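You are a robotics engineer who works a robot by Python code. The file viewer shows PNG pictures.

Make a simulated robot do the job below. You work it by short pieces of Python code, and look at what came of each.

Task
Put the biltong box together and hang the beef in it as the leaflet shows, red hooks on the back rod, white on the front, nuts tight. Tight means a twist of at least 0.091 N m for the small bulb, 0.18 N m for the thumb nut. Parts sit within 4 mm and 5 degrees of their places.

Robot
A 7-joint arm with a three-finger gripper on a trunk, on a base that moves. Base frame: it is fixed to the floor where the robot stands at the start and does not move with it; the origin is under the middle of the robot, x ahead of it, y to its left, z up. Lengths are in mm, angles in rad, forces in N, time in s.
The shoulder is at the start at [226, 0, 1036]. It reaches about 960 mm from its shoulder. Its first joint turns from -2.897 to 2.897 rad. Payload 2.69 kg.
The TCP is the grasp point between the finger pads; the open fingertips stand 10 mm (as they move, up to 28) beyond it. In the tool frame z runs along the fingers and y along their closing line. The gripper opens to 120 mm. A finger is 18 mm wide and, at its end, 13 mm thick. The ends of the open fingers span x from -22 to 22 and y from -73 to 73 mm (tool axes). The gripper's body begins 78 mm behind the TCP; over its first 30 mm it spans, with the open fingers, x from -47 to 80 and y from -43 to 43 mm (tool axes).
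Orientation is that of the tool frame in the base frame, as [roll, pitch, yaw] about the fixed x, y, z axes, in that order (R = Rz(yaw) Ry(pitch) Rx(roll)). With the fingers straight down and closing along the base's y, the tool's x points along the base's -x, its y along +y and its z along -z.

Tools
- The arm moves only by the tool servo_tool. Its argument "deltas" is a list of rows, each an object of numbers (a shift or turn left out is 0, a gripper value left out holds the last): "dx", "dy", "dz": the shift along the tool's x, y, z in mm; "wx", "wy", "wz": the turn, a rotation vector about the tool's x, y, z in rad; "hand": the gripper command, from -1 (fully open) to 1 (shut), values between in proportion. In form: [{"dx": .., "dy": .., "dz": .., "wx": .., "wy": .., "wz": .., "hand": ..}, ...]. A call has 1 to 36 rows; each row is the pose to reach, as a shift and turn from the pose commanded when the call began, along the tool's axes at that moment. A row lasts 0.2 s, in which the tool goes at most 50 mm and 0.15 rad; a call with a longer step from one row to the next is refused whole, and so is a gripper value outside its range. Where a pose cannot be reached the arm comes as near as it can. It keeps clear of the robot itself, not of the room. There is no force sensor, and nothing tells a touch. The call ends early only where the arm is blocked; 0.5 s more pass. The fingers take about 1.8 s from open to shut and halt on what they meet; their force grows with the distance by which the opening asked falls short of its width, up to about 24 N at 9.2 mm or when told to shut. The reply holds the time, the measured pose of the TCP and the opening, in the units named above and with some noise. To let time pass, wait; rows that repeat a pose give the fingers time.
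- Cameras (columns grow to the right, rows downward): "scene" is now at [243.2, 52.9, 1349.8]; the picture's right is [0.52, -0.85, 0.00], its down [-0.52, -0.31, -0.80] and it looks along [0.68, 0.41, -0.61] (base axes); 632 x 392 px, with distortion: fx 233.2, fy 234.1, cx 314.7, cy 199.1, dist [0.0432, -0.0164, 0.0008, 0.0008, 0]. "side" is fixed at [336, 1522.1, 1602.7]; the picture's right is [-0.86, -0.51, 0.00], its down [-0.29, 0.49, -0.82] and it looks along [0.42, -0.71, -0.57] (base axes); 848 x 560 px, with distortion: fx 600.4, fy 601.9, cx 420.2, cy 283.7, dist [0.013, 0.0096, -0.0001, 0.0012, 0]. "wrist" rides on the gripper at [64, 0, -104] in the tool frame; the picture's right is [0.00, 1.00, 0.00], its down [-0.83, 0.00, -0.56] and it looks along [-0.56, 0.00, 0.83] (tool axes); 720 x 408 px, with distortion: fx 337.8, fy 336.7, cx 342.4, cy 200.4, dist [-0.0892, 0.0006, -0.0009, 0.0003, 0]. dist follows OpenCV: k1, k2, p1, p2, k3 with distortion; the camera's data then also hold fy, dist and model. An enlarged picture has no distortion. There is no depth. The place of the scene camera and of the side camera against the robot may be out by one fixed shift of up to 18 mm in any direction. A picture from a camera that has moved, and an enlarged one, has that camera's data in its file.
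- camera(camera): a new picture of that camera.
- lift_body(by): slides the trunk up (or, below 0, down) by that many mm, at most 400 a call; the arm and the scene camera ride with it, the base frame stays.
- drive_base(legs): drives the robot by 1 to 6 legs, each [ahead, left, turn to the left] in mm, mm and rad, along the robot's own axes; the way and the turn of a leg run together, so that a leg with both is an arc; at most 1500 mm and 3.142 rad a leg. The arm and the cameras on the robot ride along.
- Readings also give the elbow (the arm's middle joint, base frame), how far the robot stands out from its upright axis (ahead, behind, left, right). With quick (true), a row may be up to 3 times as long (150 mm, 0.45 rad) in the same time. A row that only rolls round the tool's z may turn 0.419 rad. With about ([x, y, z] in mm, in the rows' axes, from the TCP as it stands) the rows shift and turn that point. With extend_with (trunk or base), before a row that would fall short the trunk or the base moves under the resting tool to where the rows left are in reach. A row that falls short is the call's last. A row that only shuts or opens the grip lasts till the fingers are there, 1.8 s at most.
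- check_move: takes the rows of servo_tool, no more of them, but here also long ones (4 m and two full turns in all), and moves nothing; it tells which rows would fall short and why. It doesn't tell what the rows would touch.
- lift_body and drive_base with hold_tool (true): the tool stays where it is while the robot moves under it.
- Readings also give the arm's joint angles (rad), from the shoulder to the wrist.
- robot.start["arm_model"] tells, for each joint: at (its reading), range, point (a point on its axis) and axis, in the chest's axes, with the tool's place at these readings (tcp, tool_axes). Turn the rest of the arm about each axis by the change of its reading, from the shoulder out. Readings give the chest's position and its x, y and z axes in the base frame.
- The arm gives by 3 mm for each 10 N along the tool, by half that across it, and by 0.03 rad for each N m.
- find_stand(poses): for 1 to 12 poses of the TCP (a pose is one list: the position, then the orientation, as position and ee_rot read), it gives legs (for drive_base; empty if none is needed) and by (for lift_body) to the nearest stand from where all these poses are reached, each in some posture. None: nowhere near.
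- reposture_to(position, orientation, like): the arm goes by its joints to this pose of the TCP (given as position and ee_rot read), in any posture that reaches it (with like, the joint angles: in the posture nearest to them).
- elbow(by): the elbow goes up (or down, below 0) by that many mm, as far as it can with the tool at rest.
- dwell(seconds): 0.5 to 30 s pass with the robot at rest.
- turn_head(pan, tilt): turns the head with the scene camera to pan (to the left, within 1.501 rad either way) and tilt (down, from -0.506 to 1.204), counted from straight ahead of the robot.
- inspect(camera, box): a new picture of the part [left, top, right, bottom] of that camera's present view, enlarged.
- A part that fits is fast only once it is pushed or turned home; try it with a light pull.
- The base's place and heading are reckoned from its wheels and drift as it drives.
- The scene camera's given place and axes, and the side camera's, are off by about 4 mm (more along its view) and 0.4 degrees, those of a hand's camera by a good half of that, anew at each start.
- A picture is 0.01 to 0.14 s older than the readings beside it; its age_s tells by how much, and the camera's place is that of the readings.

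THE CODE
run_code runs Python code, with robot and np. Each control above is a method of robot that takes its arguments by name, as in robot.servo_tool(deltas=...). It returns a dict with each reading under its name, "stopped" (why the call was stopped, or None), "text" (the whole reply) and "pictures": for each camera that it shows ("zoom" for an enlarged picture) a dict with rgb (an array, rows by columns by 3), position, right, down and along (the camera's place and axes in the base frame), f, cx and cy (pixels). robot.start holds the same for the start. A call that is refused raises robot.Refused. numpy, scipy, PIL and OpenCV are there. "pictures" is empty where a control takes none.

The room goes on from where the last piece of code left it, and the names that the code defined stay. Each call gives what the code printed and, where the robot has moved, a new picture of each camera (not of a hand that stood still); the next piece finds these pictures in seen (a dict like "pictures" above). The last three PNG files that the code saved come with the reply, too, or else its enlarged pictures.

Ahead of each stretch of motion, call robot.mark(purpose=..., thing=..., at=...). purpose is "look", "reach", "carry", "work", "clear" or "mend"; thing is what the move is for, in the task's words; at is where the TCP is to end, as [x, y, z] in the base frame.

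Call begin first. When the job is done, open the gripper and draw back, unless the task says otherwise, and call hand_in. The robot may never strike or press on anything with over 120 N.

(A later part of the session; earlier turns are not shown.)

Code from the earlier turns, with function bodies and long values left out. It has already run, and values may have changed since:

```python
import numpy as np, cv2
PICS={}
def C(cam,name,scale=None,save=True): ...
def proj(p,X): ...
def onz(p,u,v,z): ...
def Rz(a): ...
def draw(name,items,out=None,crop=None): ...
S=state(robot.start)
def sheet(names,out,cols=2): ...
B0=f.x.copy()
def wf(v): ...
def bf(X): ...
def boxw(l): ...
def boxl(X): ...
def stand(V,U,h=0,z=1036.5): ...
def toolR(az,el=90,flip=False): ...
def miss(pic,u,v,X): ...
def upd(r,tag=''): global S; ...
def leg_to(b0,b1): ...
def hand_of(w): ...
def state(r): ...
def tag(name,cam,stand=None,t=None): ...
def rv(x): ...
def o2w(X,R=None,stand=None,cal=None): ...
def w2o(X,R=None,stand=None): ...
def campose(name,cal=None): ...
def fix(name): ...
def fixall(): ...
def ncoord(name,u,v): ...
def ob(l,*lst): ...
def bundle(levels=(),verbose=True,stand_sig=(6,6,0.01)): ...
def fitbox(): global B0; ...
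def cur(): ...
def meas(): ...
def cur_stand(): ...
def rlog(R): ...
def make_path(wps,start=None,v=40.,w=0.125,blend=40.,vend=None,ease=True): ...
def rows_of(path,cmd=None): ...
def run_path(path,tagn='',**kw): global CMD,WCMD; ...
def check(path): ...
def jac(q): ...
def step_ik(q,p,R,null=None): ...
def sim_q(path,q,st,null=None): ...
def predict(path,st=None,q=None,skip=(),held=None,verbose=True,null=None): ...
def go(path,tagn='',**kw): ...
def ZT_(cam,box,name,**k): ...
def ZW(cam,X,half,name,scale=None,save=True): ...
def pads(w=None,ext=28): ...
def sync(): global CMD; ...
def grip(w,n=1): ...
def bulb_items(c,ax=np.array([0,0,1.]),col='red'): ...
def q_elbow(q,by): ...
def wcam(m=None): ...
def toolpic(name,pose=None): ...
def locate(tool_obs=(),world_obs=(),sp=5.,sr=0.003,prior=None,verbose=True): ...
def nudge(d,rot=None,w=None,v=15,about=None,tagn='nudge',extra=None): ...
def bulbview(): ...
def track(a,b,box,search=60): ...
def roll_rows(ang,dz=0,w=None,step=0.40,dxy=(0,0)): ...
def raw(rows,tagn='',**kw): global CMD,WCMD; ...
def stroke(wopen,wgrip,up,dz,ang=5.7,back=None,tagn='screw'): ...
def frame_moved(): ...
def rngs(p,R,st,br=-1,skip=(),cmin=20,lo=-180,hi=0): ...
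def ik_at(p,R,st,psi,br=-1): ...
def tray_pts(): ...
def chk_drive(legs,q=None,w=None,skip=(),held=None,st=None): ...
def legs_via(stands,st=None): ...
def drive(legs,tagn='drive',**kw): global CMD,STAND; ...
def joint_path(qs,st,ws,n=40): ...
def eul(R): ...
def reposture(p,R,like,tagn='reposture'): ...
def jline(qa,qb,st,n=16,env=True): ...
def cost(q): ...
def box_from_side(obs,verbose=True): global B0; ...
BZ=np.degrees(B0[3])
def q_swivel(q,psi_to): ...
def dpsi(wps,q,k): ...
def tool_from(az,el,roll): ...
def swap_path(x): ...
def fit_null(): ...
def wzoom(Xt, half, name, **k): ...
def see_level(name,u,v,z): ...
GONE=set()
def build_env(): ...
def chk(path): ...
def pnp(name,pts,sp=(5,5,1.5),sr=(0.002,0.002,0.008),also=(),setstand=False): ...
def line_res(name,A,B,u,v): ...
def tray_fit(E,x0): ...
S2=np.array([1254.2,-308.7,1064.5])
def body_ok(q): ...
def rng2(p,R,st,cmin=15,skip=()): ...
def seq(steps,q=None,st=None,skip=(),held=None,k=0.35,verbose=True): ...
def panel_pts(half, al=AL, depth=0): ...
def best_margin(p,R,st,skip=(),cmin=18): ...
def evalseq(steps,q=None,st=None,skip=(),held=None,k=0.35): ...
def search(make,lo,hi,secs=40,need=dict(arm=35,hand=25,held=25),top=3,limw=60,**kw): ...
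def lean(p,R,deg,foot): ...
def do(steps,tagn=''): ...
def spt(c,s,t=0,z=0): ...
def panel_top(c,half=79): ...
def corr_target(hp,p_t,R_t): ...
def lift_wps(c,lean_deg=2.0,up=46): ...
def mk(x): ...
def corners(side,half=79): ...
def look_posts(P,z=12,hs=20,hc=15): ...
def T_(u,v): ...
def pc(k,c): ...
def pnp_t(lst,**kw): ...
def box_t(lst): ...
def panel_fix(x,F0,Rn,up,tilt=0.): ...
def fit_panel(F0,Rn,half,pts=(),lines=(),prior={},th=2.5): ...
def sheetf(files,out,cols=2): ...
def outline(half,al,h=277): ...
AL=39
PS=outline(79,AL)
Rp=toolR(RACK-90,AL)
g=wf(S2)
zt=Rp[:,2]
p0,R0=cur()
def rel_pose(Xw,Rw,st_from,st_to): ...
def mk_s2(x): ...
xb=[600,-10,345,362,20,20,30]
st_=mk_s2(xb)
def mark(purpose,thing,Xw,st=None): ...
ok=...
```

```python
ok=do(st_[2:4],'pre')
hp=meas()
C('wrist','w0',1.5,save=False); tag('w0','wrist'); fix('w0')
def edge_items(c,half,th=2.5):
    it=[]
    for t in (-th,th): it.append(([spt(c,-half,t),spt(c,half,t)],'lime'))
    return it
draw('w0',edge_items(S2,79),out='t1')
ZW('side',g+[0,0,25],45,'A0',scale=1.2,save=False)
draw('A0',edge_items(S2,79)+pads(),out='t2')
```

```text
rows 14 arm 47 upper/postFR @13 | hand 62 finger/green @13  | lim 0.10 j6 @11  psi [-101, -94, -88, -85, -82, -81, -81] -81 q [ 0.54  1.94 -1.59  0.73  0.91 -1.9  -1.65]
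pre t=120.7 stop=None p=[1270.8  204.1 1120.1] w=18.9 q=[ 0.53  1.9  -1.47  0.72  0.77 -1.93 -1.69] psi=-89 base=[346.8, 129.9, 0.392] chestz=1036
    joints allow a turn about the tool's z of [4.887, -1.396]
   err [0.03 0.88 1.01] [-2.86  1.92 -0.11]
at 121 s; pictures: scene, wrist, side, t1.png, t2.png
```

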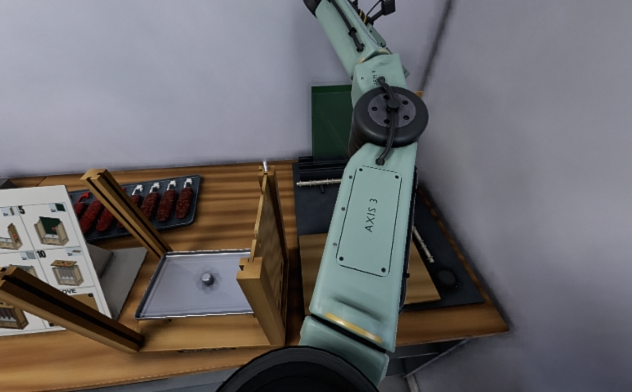

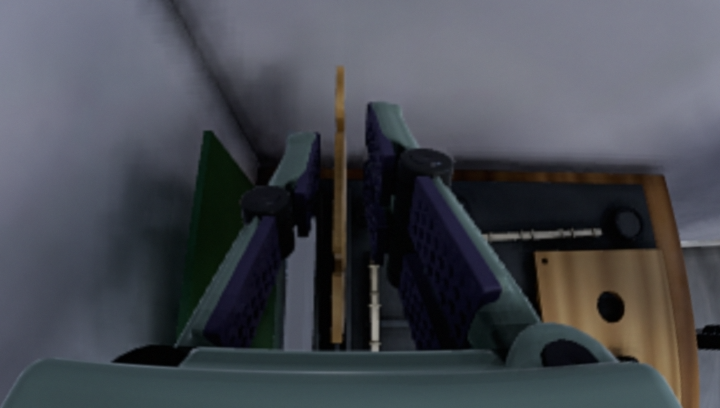

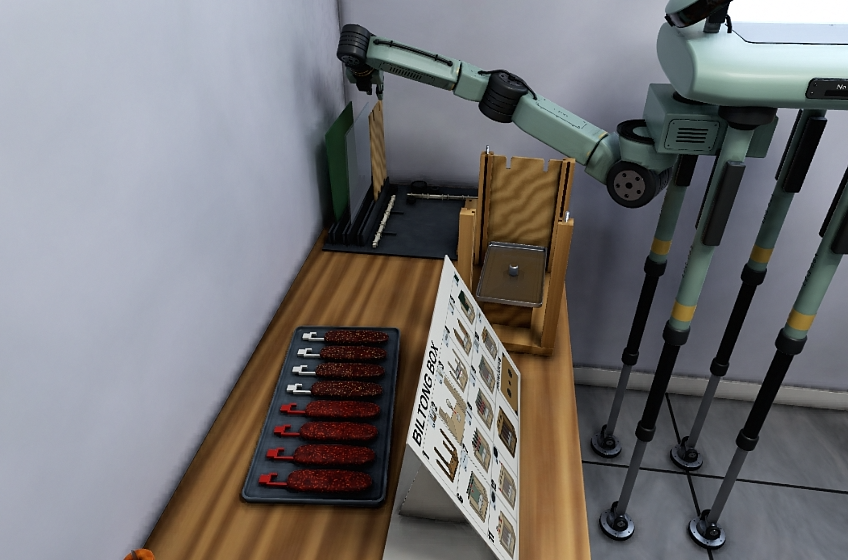

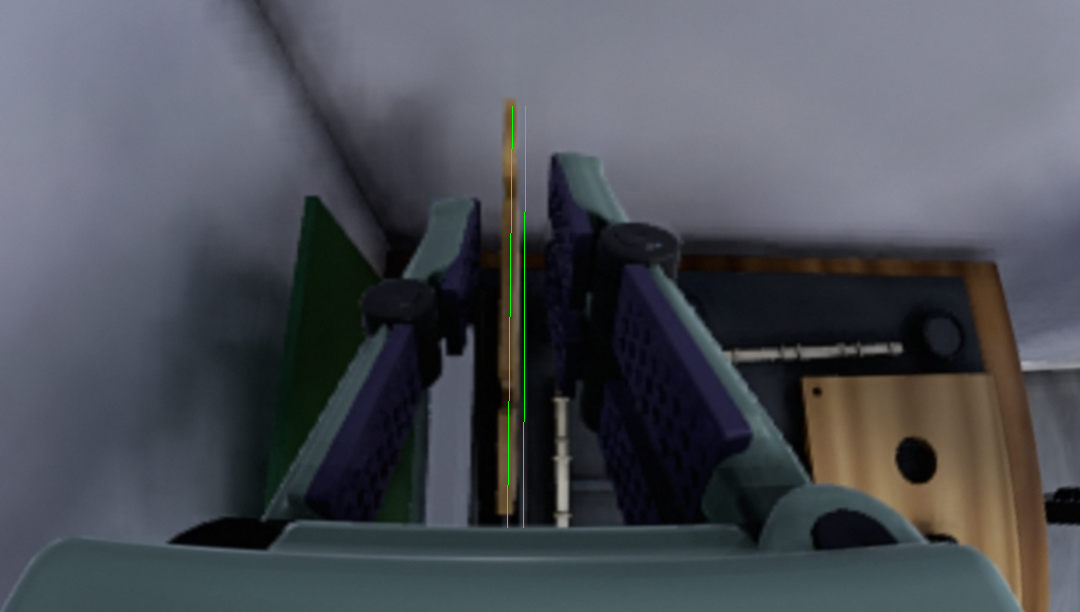

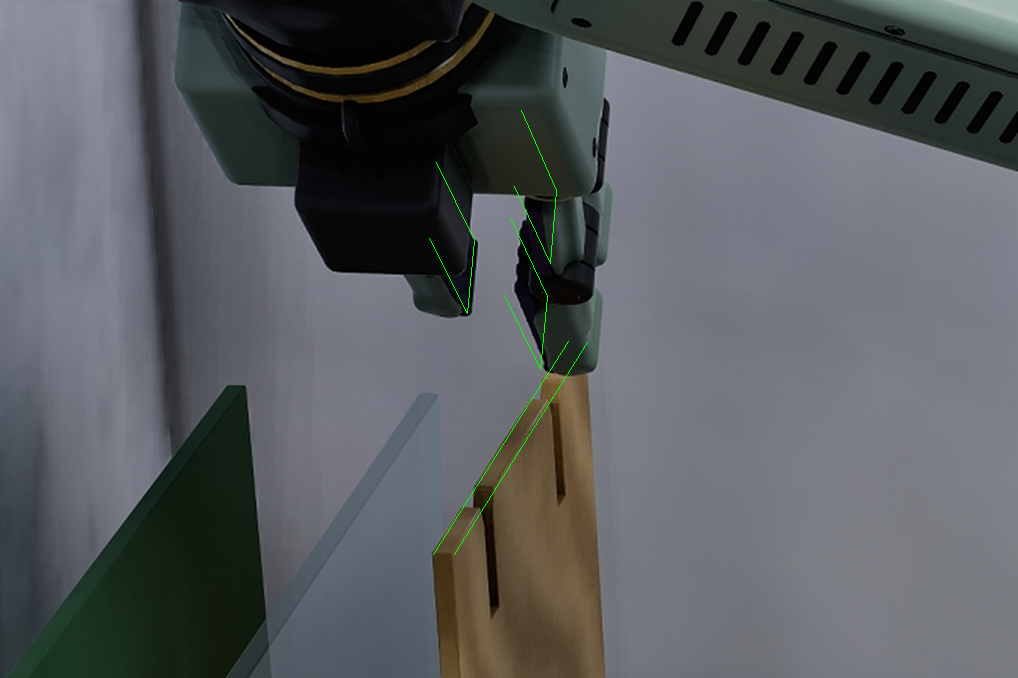

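```python
ZW('wrist',spt(S2,-75),30,'W0',scale=0.9,save=False); ZW('wrist',spt(S2,70),30,'W1',scale=0.9,save=False)
ZW('wrist',spt(S2,-40),30,'W2',scale=0.9,save=False); ZW('wrist',spt(S2,40),30,'W3',scale=0.9,save=False)
sheet(['W0','W1','W2','W3'],'t1')
```

```text
t1 tile 648 370
at 121 s; pictures: t1.png
```

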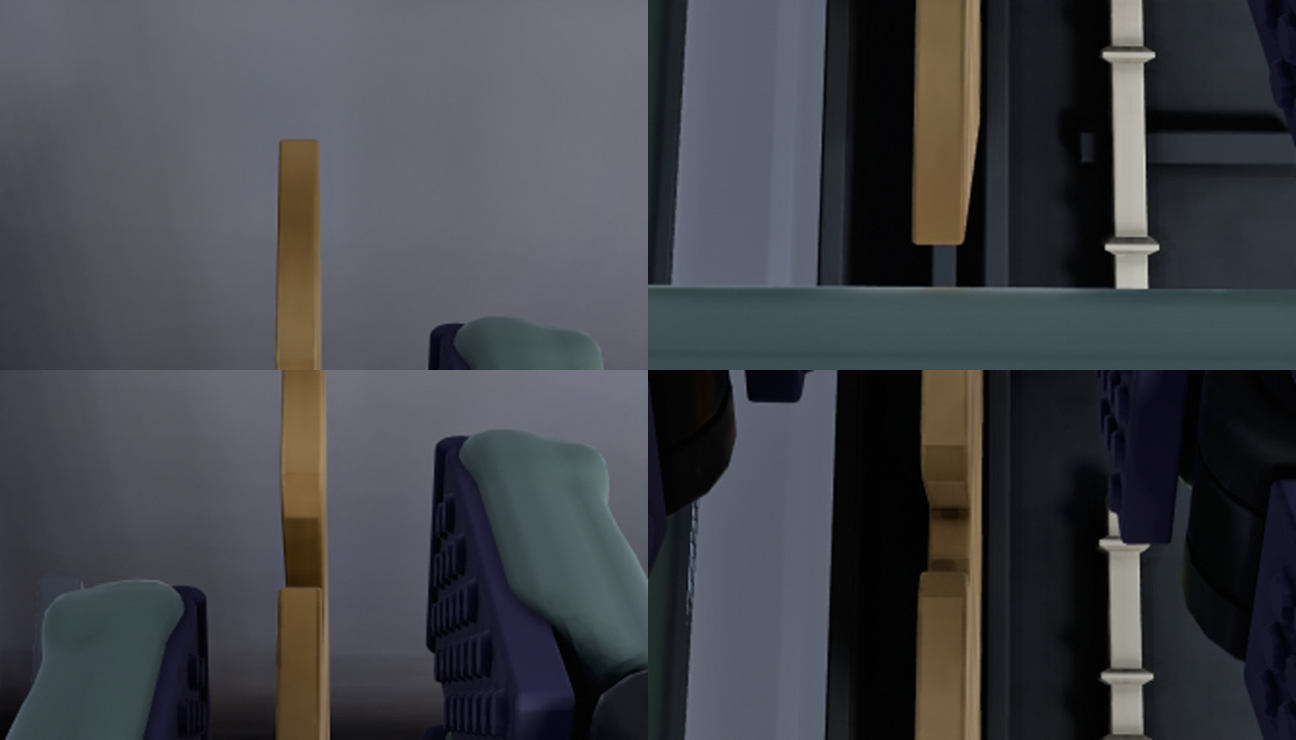

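```python
def edge_fix(a,b,L):
    """a,b: (pic,u,v) of the two ends of a level top edge of length L; returns centre (offset from TCP, world axes) and azimuth"""
    hp=(np.zeros(3),meas()[1])
    def pts(z): return [onz(toolpic(n,hp),u,v,z) for n,u,v in (a,b)]
    from scipy.optimize import brentq
    z=brentq(lambda z: np.linalg.norm(np.subtract(*pts(z)))-L,-200,30); A,B=pts(z); d=A-B
    return 0.5*(A+B),np.degrees(np.arctan2(d[1],d[0]))
c,az=edge_fix(('W0',298.5,139.5),('W1',938.5-648,244),158.4)
print(c,az+90,'planned',g-cur()[0], 'diff bench',bf(c-(g-cur()[0])))
```

```text
[  9.39 -17.3  -56.89] 22.555493283702987 planned [  6.01 -14.33 -54.59] diff bench [ 2.   -4.02 -2.31]
at 121 s; pictures: none, as the robot has not moved
```

```python
p,R=cur(); tg=p+c+[0,0,0.5]
path=make_path([(tg-zt*8+[0,0,12],Rp,18),(tg,Rp,18)],v=18,blend=10)+[(tg,Rp,18)]
predict(path,skip=('s2','clear'))
if chk(path): go(path,'down')
ZW('wrist',cur()[0]+zt*10,70,'W0',scale=0.9,save=False); ZW('side',g+[0,0,10],35,'A0',scale=0.76,save=False); sheet(['W0','A0'],'t1')
```

```text
rows 6 arm 48 upper/postFR @0 | hand 44 finger/green @4  | lim 0.08 j6 @0  psi [-89, -89, -88, -88, -88, -88] -88 q [ 0.62  1.82 -1.5   0.85  0.8  -1.89 -1.59]
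down t=122.3 stop=None p=[1283.   186.1 1063.8] w=18.9 q=[ 0.61  1.83 -1.51  0.82  0.8  -1.89 -1.61] psi=-87 base=[346.8, 129.9, 0.392] chestz=1032
    joints allow a turn about the tool's z of [5.061, -1.396]
   err [2.81 0.15 1.11] [-1.7   1.74  1.67]
t1 tile 648 429
at 122 s; pictures: scene, wrist, side, t1.png
```

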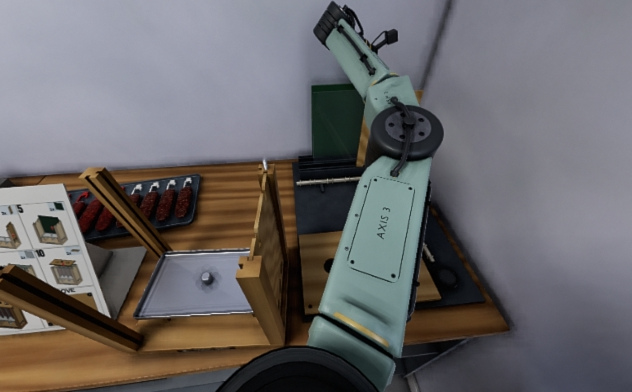

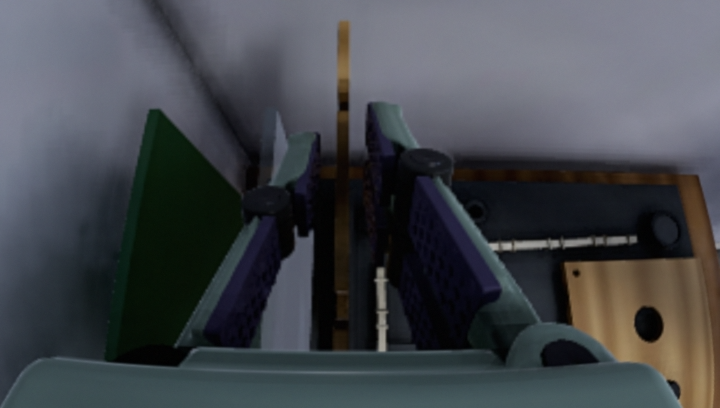

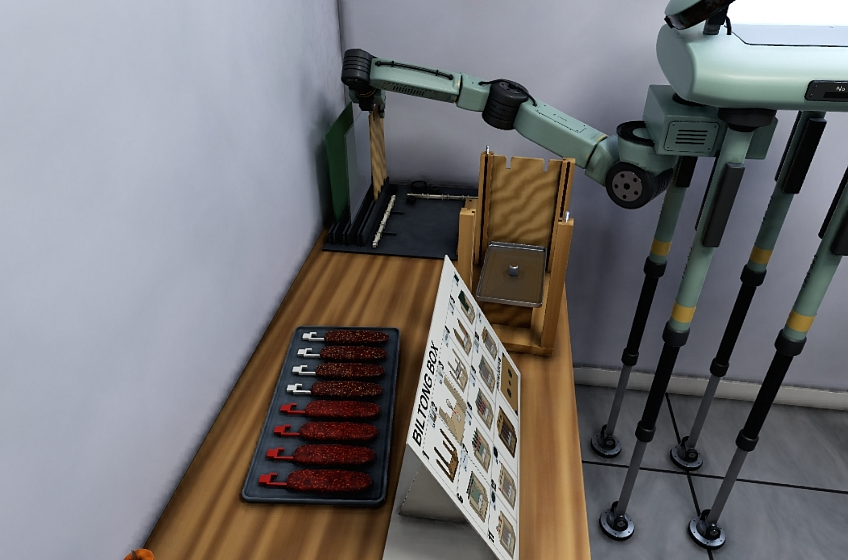

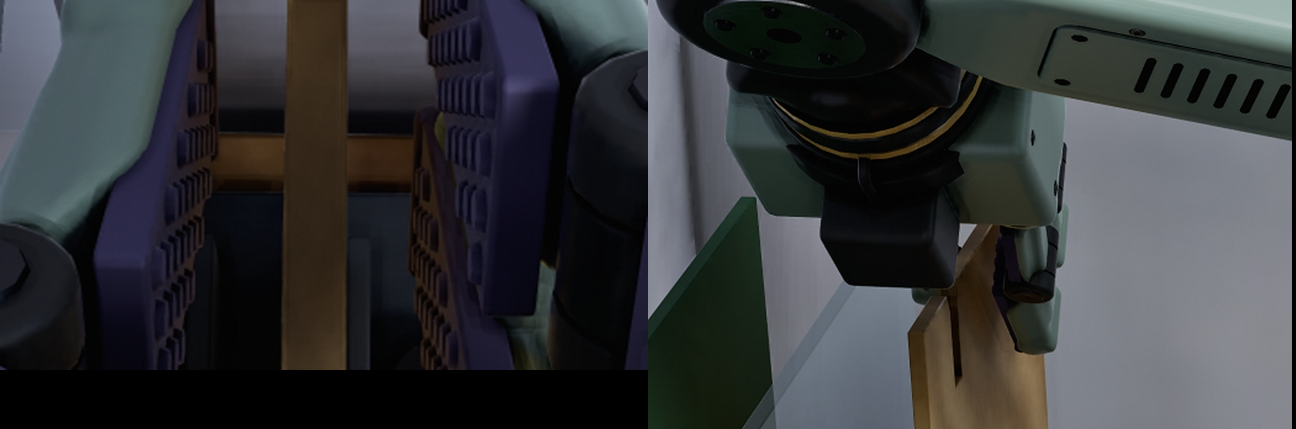

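```python
p,R=cur(); go([(p,R,0),(p,R,0)],'grip')
GONE.add('s2'); build_env()
mark('carry','side panel',boxw([0,137,-2]))
st1=cur_stand(); st2=stand(345,360)
up1,Ru=lean(p+[0,0,46],R,2.0,wf([S2[0],S2[1],852]))
hi,Rh=rel_pose(boxw([0,137,277+32]),toolR(BZ,AL),st1,st2)
via=0.5*(up1+hi)+wf([20,20,30])-wf([0,0,0]); Rv=rv(0.5*rlog(Rh@Ru.T))@Ru
steps=[('h',PS,('rack','clear')),('m',[(p+[0,0,15],R,0),(up1,Ru,0),(via,Rv,0),(hi,Rh,0)],dict(blend=15))]
seq(steps)
path=make_path(steps[1][1],blend=15)
for pp,RR_,w in path[:8]:
    F=np.array([bf(x) for x in PS@RR_.T+pp]); print(bf(pp),'foot zmin %.0f'%F[:,2].min(),'Vmax %.0f'%F[:,0].max(),'foot V',F[[11,23],0])
print(S['w'])
```

```text
grip t=123.3 stop=None p=[1282.7  185.9 1063.8] w=5.0 q=[ 0.61  1.83 -1.51  0.82  0.8  -1.89 -1.61] psi=-87 base=[346.8, 129.9, 0.392] chestz=1032
    joints allow a turn about the tool's z of [5.061, -1.396]
   err [ 2.51 -0.05  1.11] [-3.52  8.48  3.12]
  rows 15 arm 53 upper/postFR @0 | hand 60 finger/green @0 | held 30 bench @0 | lim 0.02 j2 @14  psi [-87, -86, -86, -88, -93, -99, -105, -108] -108 q [ 0.9   2.14 -0.68  1.34  1.4  -1.81 -2.51]
[1253.4  -312.72 1086.48] foot zmin 809 Vmax 1257 foot V [1255.8  1257.04]
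[1244.85 -304.45 1118.18] foot zmin 841 Vmax 1258 foot V [1250.26 1258.23]
[1237.89 -280.91 1146.02] foot zmin 869 Vmax 1260 foot V [1233.14 1260.13]
[1230.94 -257.27 1173.82] foot zmin 897 Vmax 1262 foot V [1216.08 1261.79]
[1223.99 -233.62 1201.63] foot zmin 924 Vmax 1263 foot V [1199.32 1263.05]
[1217.04 -209.98 1229.43] foot zmin 952 Vmax 1264 foot V [1182.99 1263.82]
[1210.08 -186.34 1257.24] foot zmin 980 Vmax 1264 foot V [1167.24 1263.96]
[1201.56 -164.28 1282.67] foot zmin 1005 Vmax 1262 foot V [1150.62 1261.79]
5.0
at 123 s; pictures: scene, wrist, side
```

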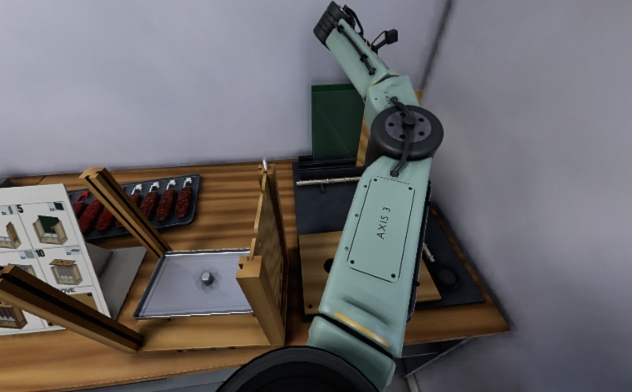

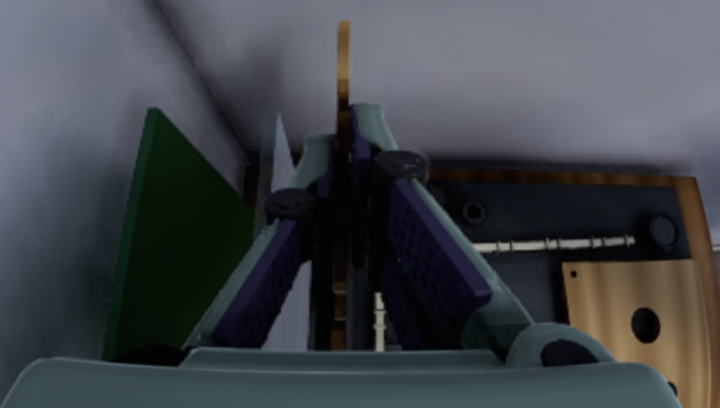

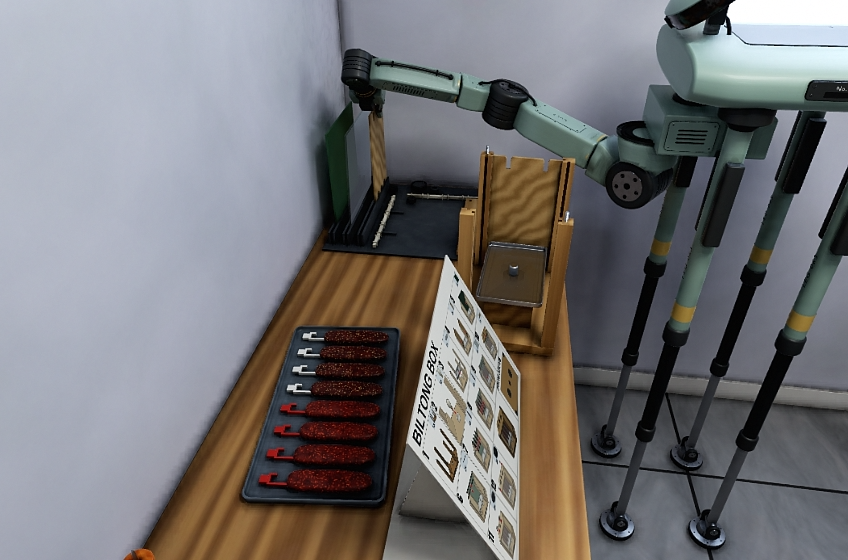

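```python
up1,Ru=lean(p+[0,0,62],R,2.5,wf([S2[0],S2[1],852]))
via=0.5*(up1+hi)+wf([0,15,25])-wf([0,0,0]); Rv=rv(0.5*rlog(Rh@Ru.T))@Ru
u0,Ru0=lean(p+[0,0,38],R,1.0,wf([S2[0],S2[1],824]))
steps=[('h',PS,('rack',)),('m',[(p+[0,0,12],R,0),(u0,Ru0,0),(up1,Ru,0),(via,Rv,0),(hi,Rh,0)],dict(blend=10,v=34))]
path=make_path(steps[1][1],**steps[1][2])
for pp,RR_,w in path[:7]:
    F=np.array([bf(x) for x in PS@RR_.T+pp]); print(bf(pp),'foot zmin %.0f'%F[:,2].min(),'Vmax %.0f'%F[:,0].max(),'foot V',F[[11,23],0])
o=evalseq(steps); print(o)
if o['short']<0.5 and o['body']==0: do(steps,'lift')
```

```text
[1254.56 -312.72 1083.42] foot zmin 806 Vmax 1257 foot V [1255.58 1256.82]
[1247.41 -312.72 1114.03] foot zmin 837 Vmax 1257 foot V [1255.69 1256.93]
[1238.01 -298.32 1140.73] foot zmin 864 Vmax 1256 foot V [1242.89 1256.25]
[1228.66 -276.93 1164.8 ] foot zmin 888 Vmax 1255 foot V [1223.8 1255. ]
[1219.32 -255.54 1188.87] foot zmin 912 Vmax 1253 foot V [1204.85 1253.48]
[1209.98 -234.16 1212.94] foot zmin 936 Vmax 1252 foot V [1186.17 1251.59]
[1200.63 -212.77 1237.01] foot zmin 959 Vmax 1249 foot V [1167.88 1249.24]
{'rows': 16, 'arm': np.float64(52.23392173115448), 'hand': np.float64(10.749935536437082), 'held': np.float64(22.53685530899185), 'short': np.float64(0.008967709463327818), 'body': 0, 'lim': np.float64(0.016999243208283943), 'q': array([ 0.9 ,  2.15, -0.69,  1.34,  1.41, -1.81, -2.51]), 'st': (array([ 560.29,  220.74, 1032.4 ]), array([[ 0.93, -0.38,  0.  ],
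       [ 0.38,  0.93,  0.  ],
       [ 0.  ,  0.  ,  1.  ]]))}
  rows 16 arm 52 upper/postFR @0 | hand 11 finger/clear @0 | held 23 clear @1 | lim 0.02 j2 @15  psi [-87, -87, -86, -87, -90, -95, -101, -106] -108 q [ 0.9   2.15 -0.69  1.34  1.41 -1.81 -2.51]
lift t=126.9 stop=None p=[1060.5  366.7 1391. ] w=5.0 q=[ 0.89  2.14 -0.68  1.34  1.4  -1.82 -2.51] psi=-109 base=[346.8, 129.9, 0.392] chestz=1037
    joints allow a turn about the tool's z of [5.585, -0.349]
   err [-0.31  0.97  1.48] [ 0.6   1.38 -5.29]
at 127 s; pictures: scene, wrist, side
```

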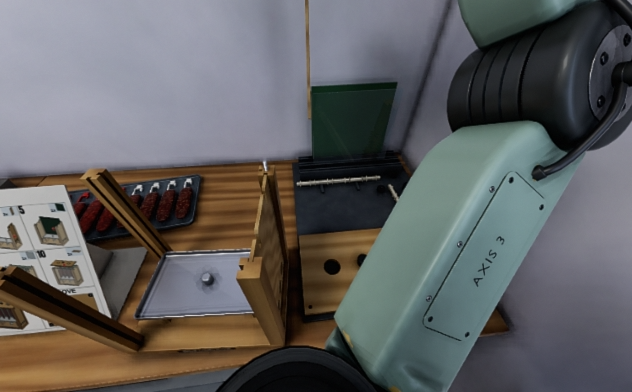

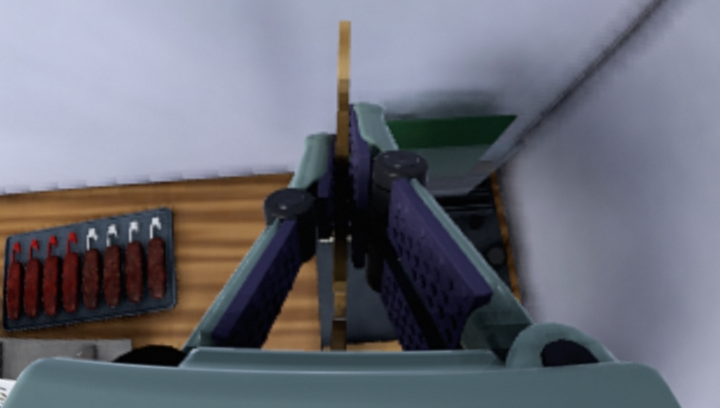

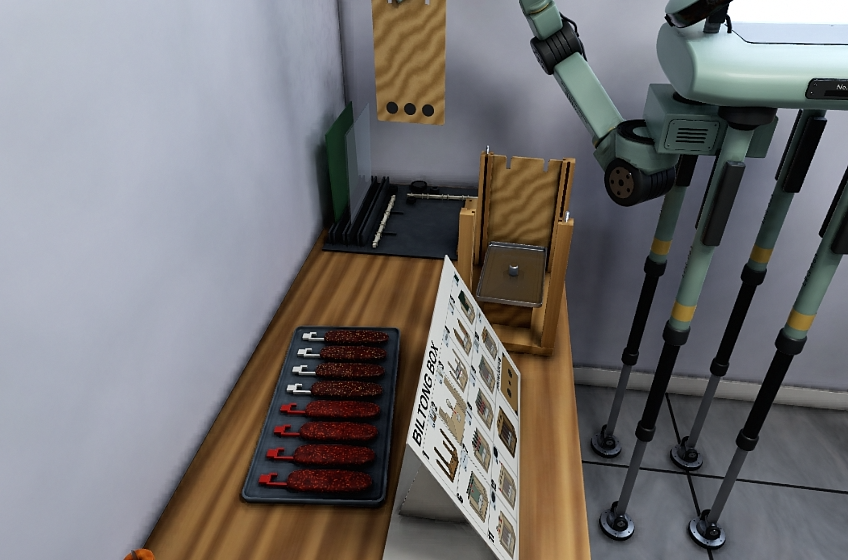

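```python
hp=meas(); foot=PS[[11,23]]@hp[1].T+hp[0]; print([boxl(f) for f in foot])
ZW('side',foot.mean(0),60,'A0',scale=1.2,save=False); draw('A0',[(list(PS[[0,11,23,12]]@hp[1].T+hp[0]),'lime')],out='t2')
do.held=PS; do.skip=()
L=legs_via([(345,360)]); print(L); chk_drive(L,held=PS)
```

```text
[array([ 203.02, -211.56,   29.47]), array([ 361.01, -212.36,   29.29])]
[[-258.5212740797279, 366.7555366060583, 0.0015595476076512016]]
  drive: arm 73 upper/postFR @0 | hand 249 finger/wallB @0 | held 12 studFL @9 | base 68 end shoulder [345. 360.] 0.0
at 127 s; pictures: t2.png
```

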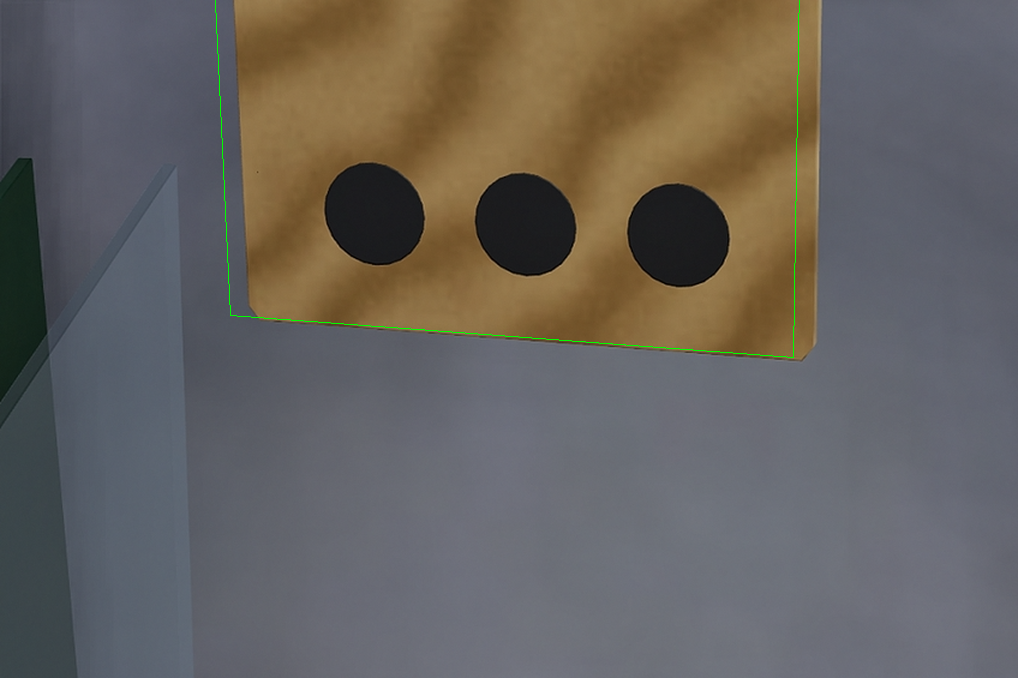

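```python
do([('d',[(351,360)])])
look_posts(corners(1),z=14,hs=30,hc=18)
```

```text
drive: arm 72 upper/postFR @0 | hand 249 finger/wallB @0 | held 15 studFL @9 | base 67 end shoulder [351. 360.] 0.0
drive t=130.5 stop=None p=[ 686.3  619.7 1391.9] w=5.0 q=[ 0.89  2.13 -0.68  1.34  1.4  -1.82 -2.51] psi=-109 base=[-23.8, 379.2, 0.394] chestz=1035
   shoulder [ 351.11  366.51 1034.8 ] heading 0.2
t1 tile 645 429
at 130 s; pictures: scene, wrist, side, t1.png
```

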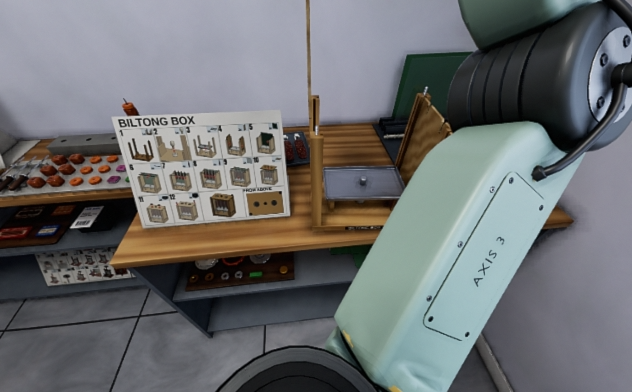

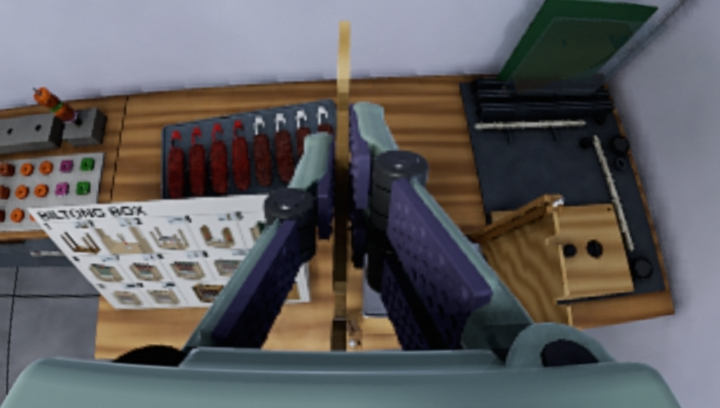

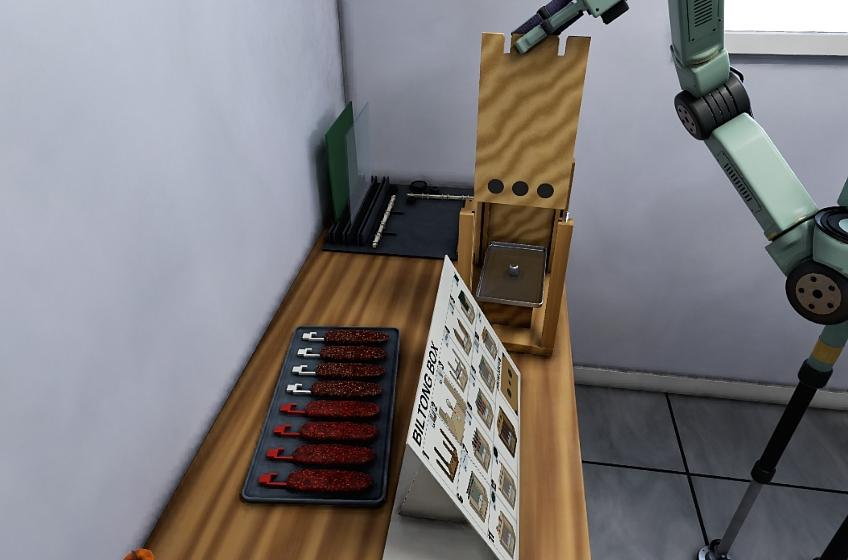

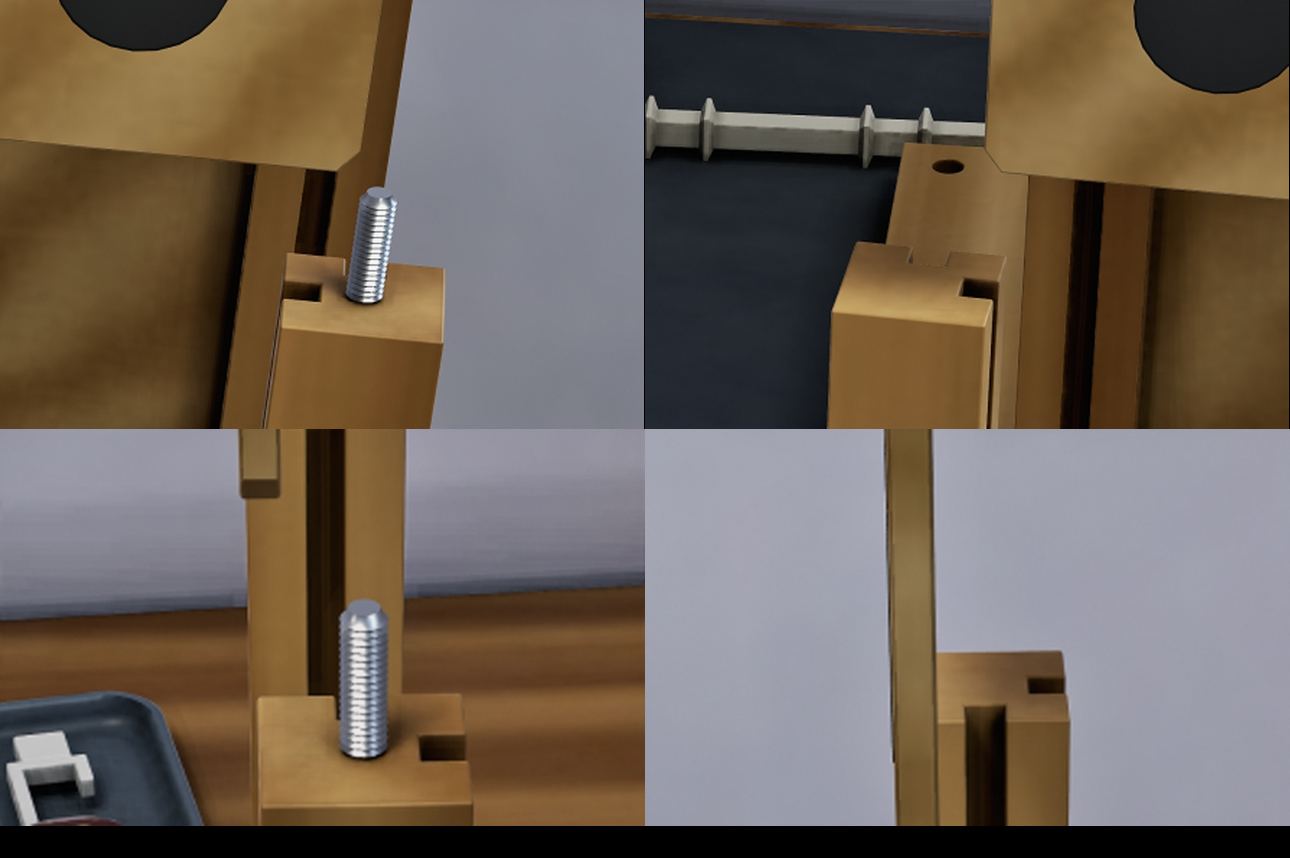

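```python
a,b=74.3,100.0; c0,c1=124.25,149.93
for X,u,v in [((-a,c0),287,253),((-b,c0),444,268),((-b,c1),442,343),((-a,c1),283,327),((b,c0),857,242),((a,c0),1004,255),((a,c1),988,326),((b,c1),833,311)]:
    n,uu,vv=T_(u,v); print(n,proj(n,boxw([*X,0]))[0]-(uu,vv))
pnp_t([(boxw([*X,0]),u,v) for X,u,v in [((-a,c1),258,698),((-a,c0),461,694),((-b,c0),472,803),((-b,c1),261,807),((b,c0),1062,651),((a,c0),1069,720),((a,140.2),965,724),((a,133.9),1005,723)]])
F0=boxw([0,137.09,0]); Rn=Rz(B0[3]); h=79.2
x=fit_panel(F0,Rn,h,pts=[((-h+3,2.5,0),337,171),((-h,2.5,4),359,152),((h-3,2.5,0),1000,172),((h,2.5,4),985,149),
  ((-h,2.5,4),241,481),((-h,-2.5,4),279,480),((-h+3,2.5,0),243,498),((-h+3,-2.5,0),279,497)],
  lines=[((-h,-2.5,0),(-h,-2.5,270),933,432),((-h,-2.5,0),(-h,-2.5,270),940,822),((-h,2.5,0),(-h,2.5,270),384,2),((h,2.5,0),(h,2.5,270),991,2)],prior={5:(rlog(meas()[1]@toolR(BZ,AL).T)[2],0.005)})
print(rlog(Rn.T@meas()[1]@toolR(BZ,AL).T@Rn)*1000, boxl(meas()[0]))
```

```text
A0 [-3.14  0.58]
A0 [-1.18  1.35]
A0 [-1.55  0.82]
A0 [-4.63  0.41]
A1 [-2.19 -0.43]
A1 [0.3  1.41]
A1 [-6.08  0.49]
A1 [-3.32  0.07]
  pnp [-6.29  3.89 -0.11] [ 0.76 -0.66 -3.31] res px 1.5
panel: off (along,normal,up) [-3.82 12.45 29.86] rot mrad [-3.02 -1.84  5.12] sd [0.1  0.34 0.2 ] [2.71 2.47 4.29] res 3.2
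  corners [array([-3.82, 12.05, 29.72]), array([-3.82, 12.86, 30.01])]
[0.99 2.12 7.15] [  7.17 145.99 307.28]
at 130 s; pictures: none, as the robot has not moved
```

```python
x[0]+=0.4; x[3]*=0.5; x[4]*=0.5
pt,Rt=panel_fix(x,F0,Rn,5.5); p,R=cur()
path=make_path([(pt+[0,0,12],Rt,0),(pt,Rt,0)],v=10,blend=8); path.append(path[-1])
predict(path)
if chk(path): go(path,'align')
look_posts(corners(1),z=6,hs=24,hc=15)
```

```text
rows 6 arm 194 elbow/postFR @4 | hand 252 finger/studFL @4  | lim 0.03 j2 @0  psi [-109, -109, -109, -109, -108, -108] -108 q [ 0.95  2.09 -0.7   1.42  1.42 -1.78 -2.49]
align t=131.9 stop=None p=[ 694.1  608.3 1367.8] w=5.0 q=[ 0.93  2.07 -0.67  1.42  1.38 -1.81 -2.5 ] psi=-111 base=[-24.1, 379.3, 0.394] chestz=1035
    joints allow a turn about the tool's z of [5.585, -0.524]
   err [ 0.25 -0.29  0.28] [-1.14 -1.35  4.12]
t1 tile 645 429
at 132 s; pictures: scene, wrist, side, t1.png
```

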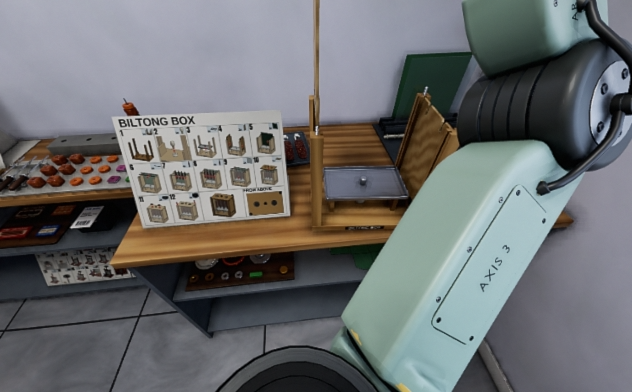

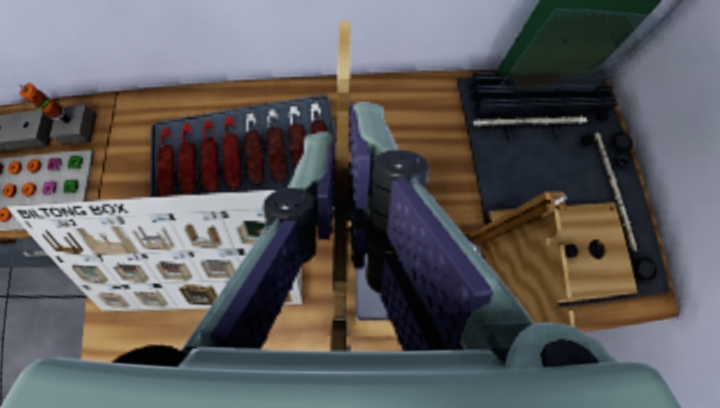

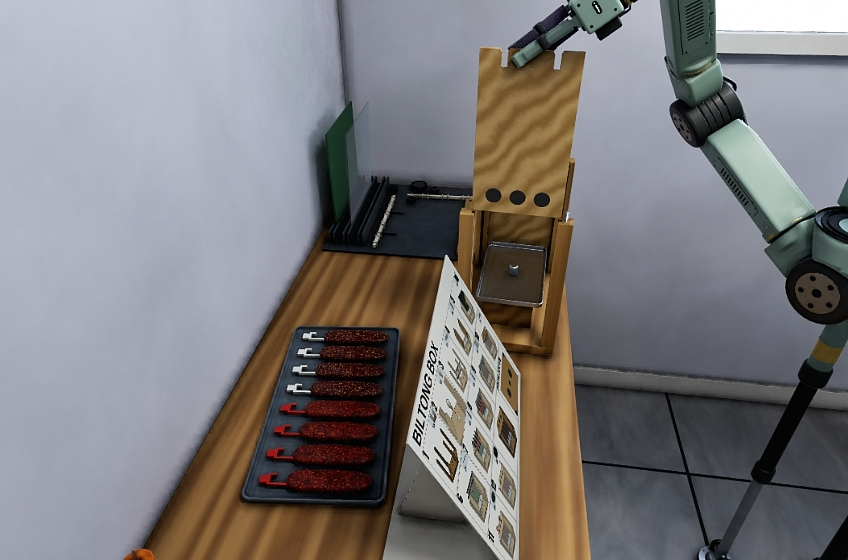

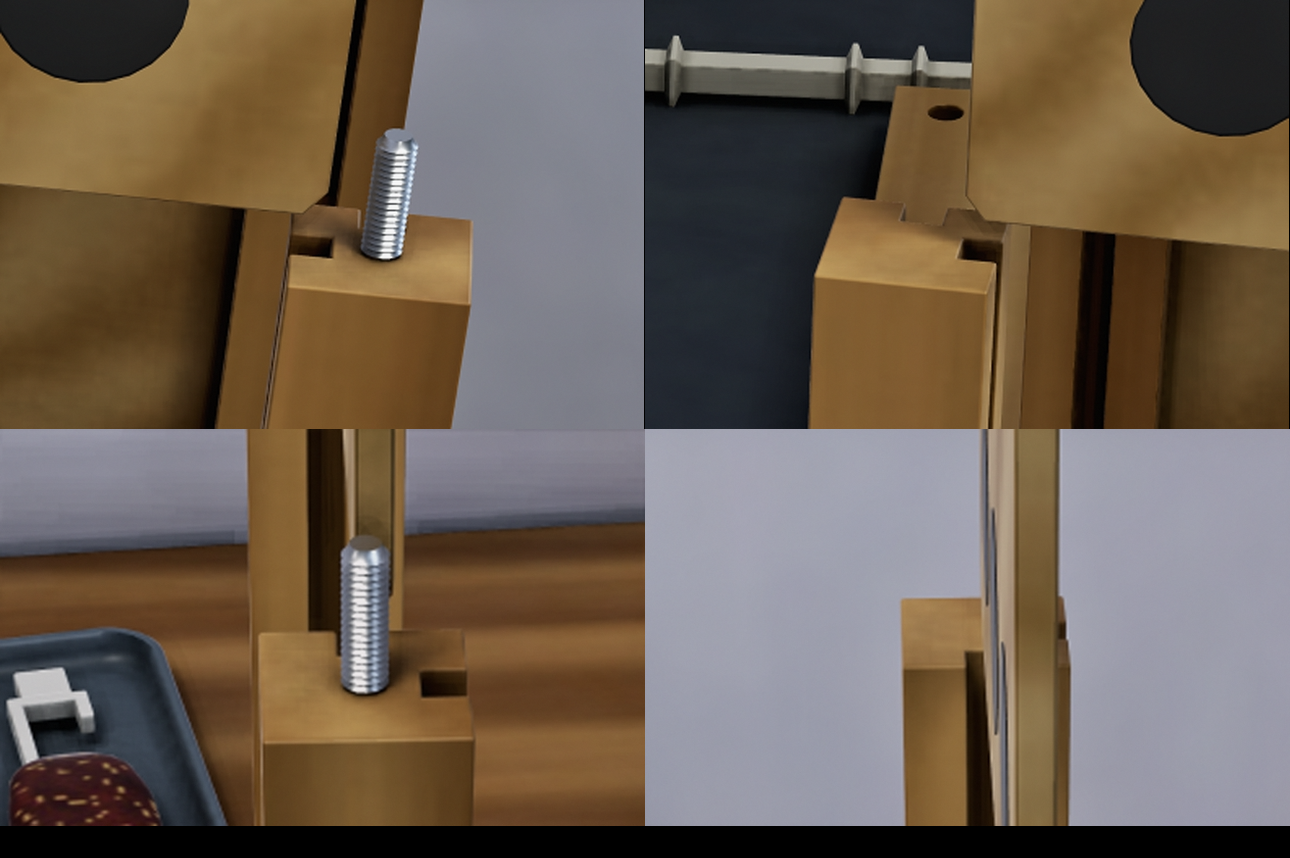

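```python
pnp_t([(boxw([*X,0]),u,v) for X,u,v in [((-a,c1),260,633),((-a,c0),464,630),((-b,c0),473,737),((-b,c1),263,741),((b,c1),901,600),((a,c1),903,669),((a,140.2),966,670),((b,c0),1062,597)]])
FL_,FR_,BL_,BT=((-h,2.5,0),(-h,2.5,270)),((-h,-2.5,0),(-h,-2.5,270)),((h,2.5,0),(h,2.5,270)),((-h,2.5,0),(h,2.5,0))
x=fit_panel(F0,Rn,h,pts=[((-h+3,2.5,0),305,214),((-h,2.5,4),329,194),((h-3,2.5,0),984,221),((h,2.5,4),966,195)],
  lines=[(*FL_,357,432),(*FR_,394,432),(*FR_,393,590),(*FL_,1015,432),(*FL_,1016,822),(*FR_,1059,432),(*FR_,1056,822),(*BL_,980,432),(*BL_,982,635),(*BT,996,822),(*BT,344,440),(*BT,349,535),(*FL_,355,2),(*BL_,974,2)],prior={5:(rlog(meas()[1]@toolR(BZ,AL).T)[2],0.008)})
for X,u,v in [((-a,c0),294,205),((-b,c0),471,221),((-b,c1),469,305),((-a,c1),289,287),((b,c0),843,197),((a,c1),988,294),((b,c1),816,277),((-80.1,140.2),331,258),((80.1,140.2),958,259)]:
    n,uu,vv=T_(u,v); print(n,proj(n,boxw([*X,0]))[0]-(uu,vv))
```

```text
pnp [-7.14  4.02  0.04] [ 0.6  -1.14 -3.9 ] res px 2.0
panel: off (along,normal,up) [ 0.17 -1.74  5.51] rot mrad [-3.18  1.9  -3.25] sd [0.09 0.08 0.13] [1.88 1.61 1.12] res 3.0
  corners [array([ 0.17, -1.48,  5.66]), array([ 0.17, -2.  ,  5.36])]
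A0 [-3.31 -1.24]
A0 [-1.36  0.52]
A0 [-2.03  0.36]
A0 [-4.49 -0.12]
A1 [-2.71  0.15]
A1 [-4.22 -1.  ]
A1 [-4.08 -1.41]
A0 [-3.39  1.1 ]
A1 [-3.18 -0.21]
at 132 s; pictures: none, as the robot has not moved
```

```python
x[0]+=0.45; x[3]=0; x[4]=0
pt,Rt=panel_fix(x,F0,Rn,2.5)
path=make_path([(pt,Rt,0)],v=3); path.append(path[-1]); go(path,'align')
look_posts(corners(1),z=6,hs=24,hc=15)
```

```text
align t=132.7 stop=None p=[ 691.2  611.2 1364.1] w=5.0 q=[ 0.93  2.06 -0.67  1.44  1.38 -1.81 -2.49] psi=-111 base=[-24.1, 379.3, 0.394] chestz=1035
    joints allow a turn about the tool's z of [5.411, -0.524]
   err [-1.51  1.12 -0.41] [-1.14 -1.36  2.87]
t1 tile 645 429
at 133 s; pictures: scene, wrist, side, t1.png
```

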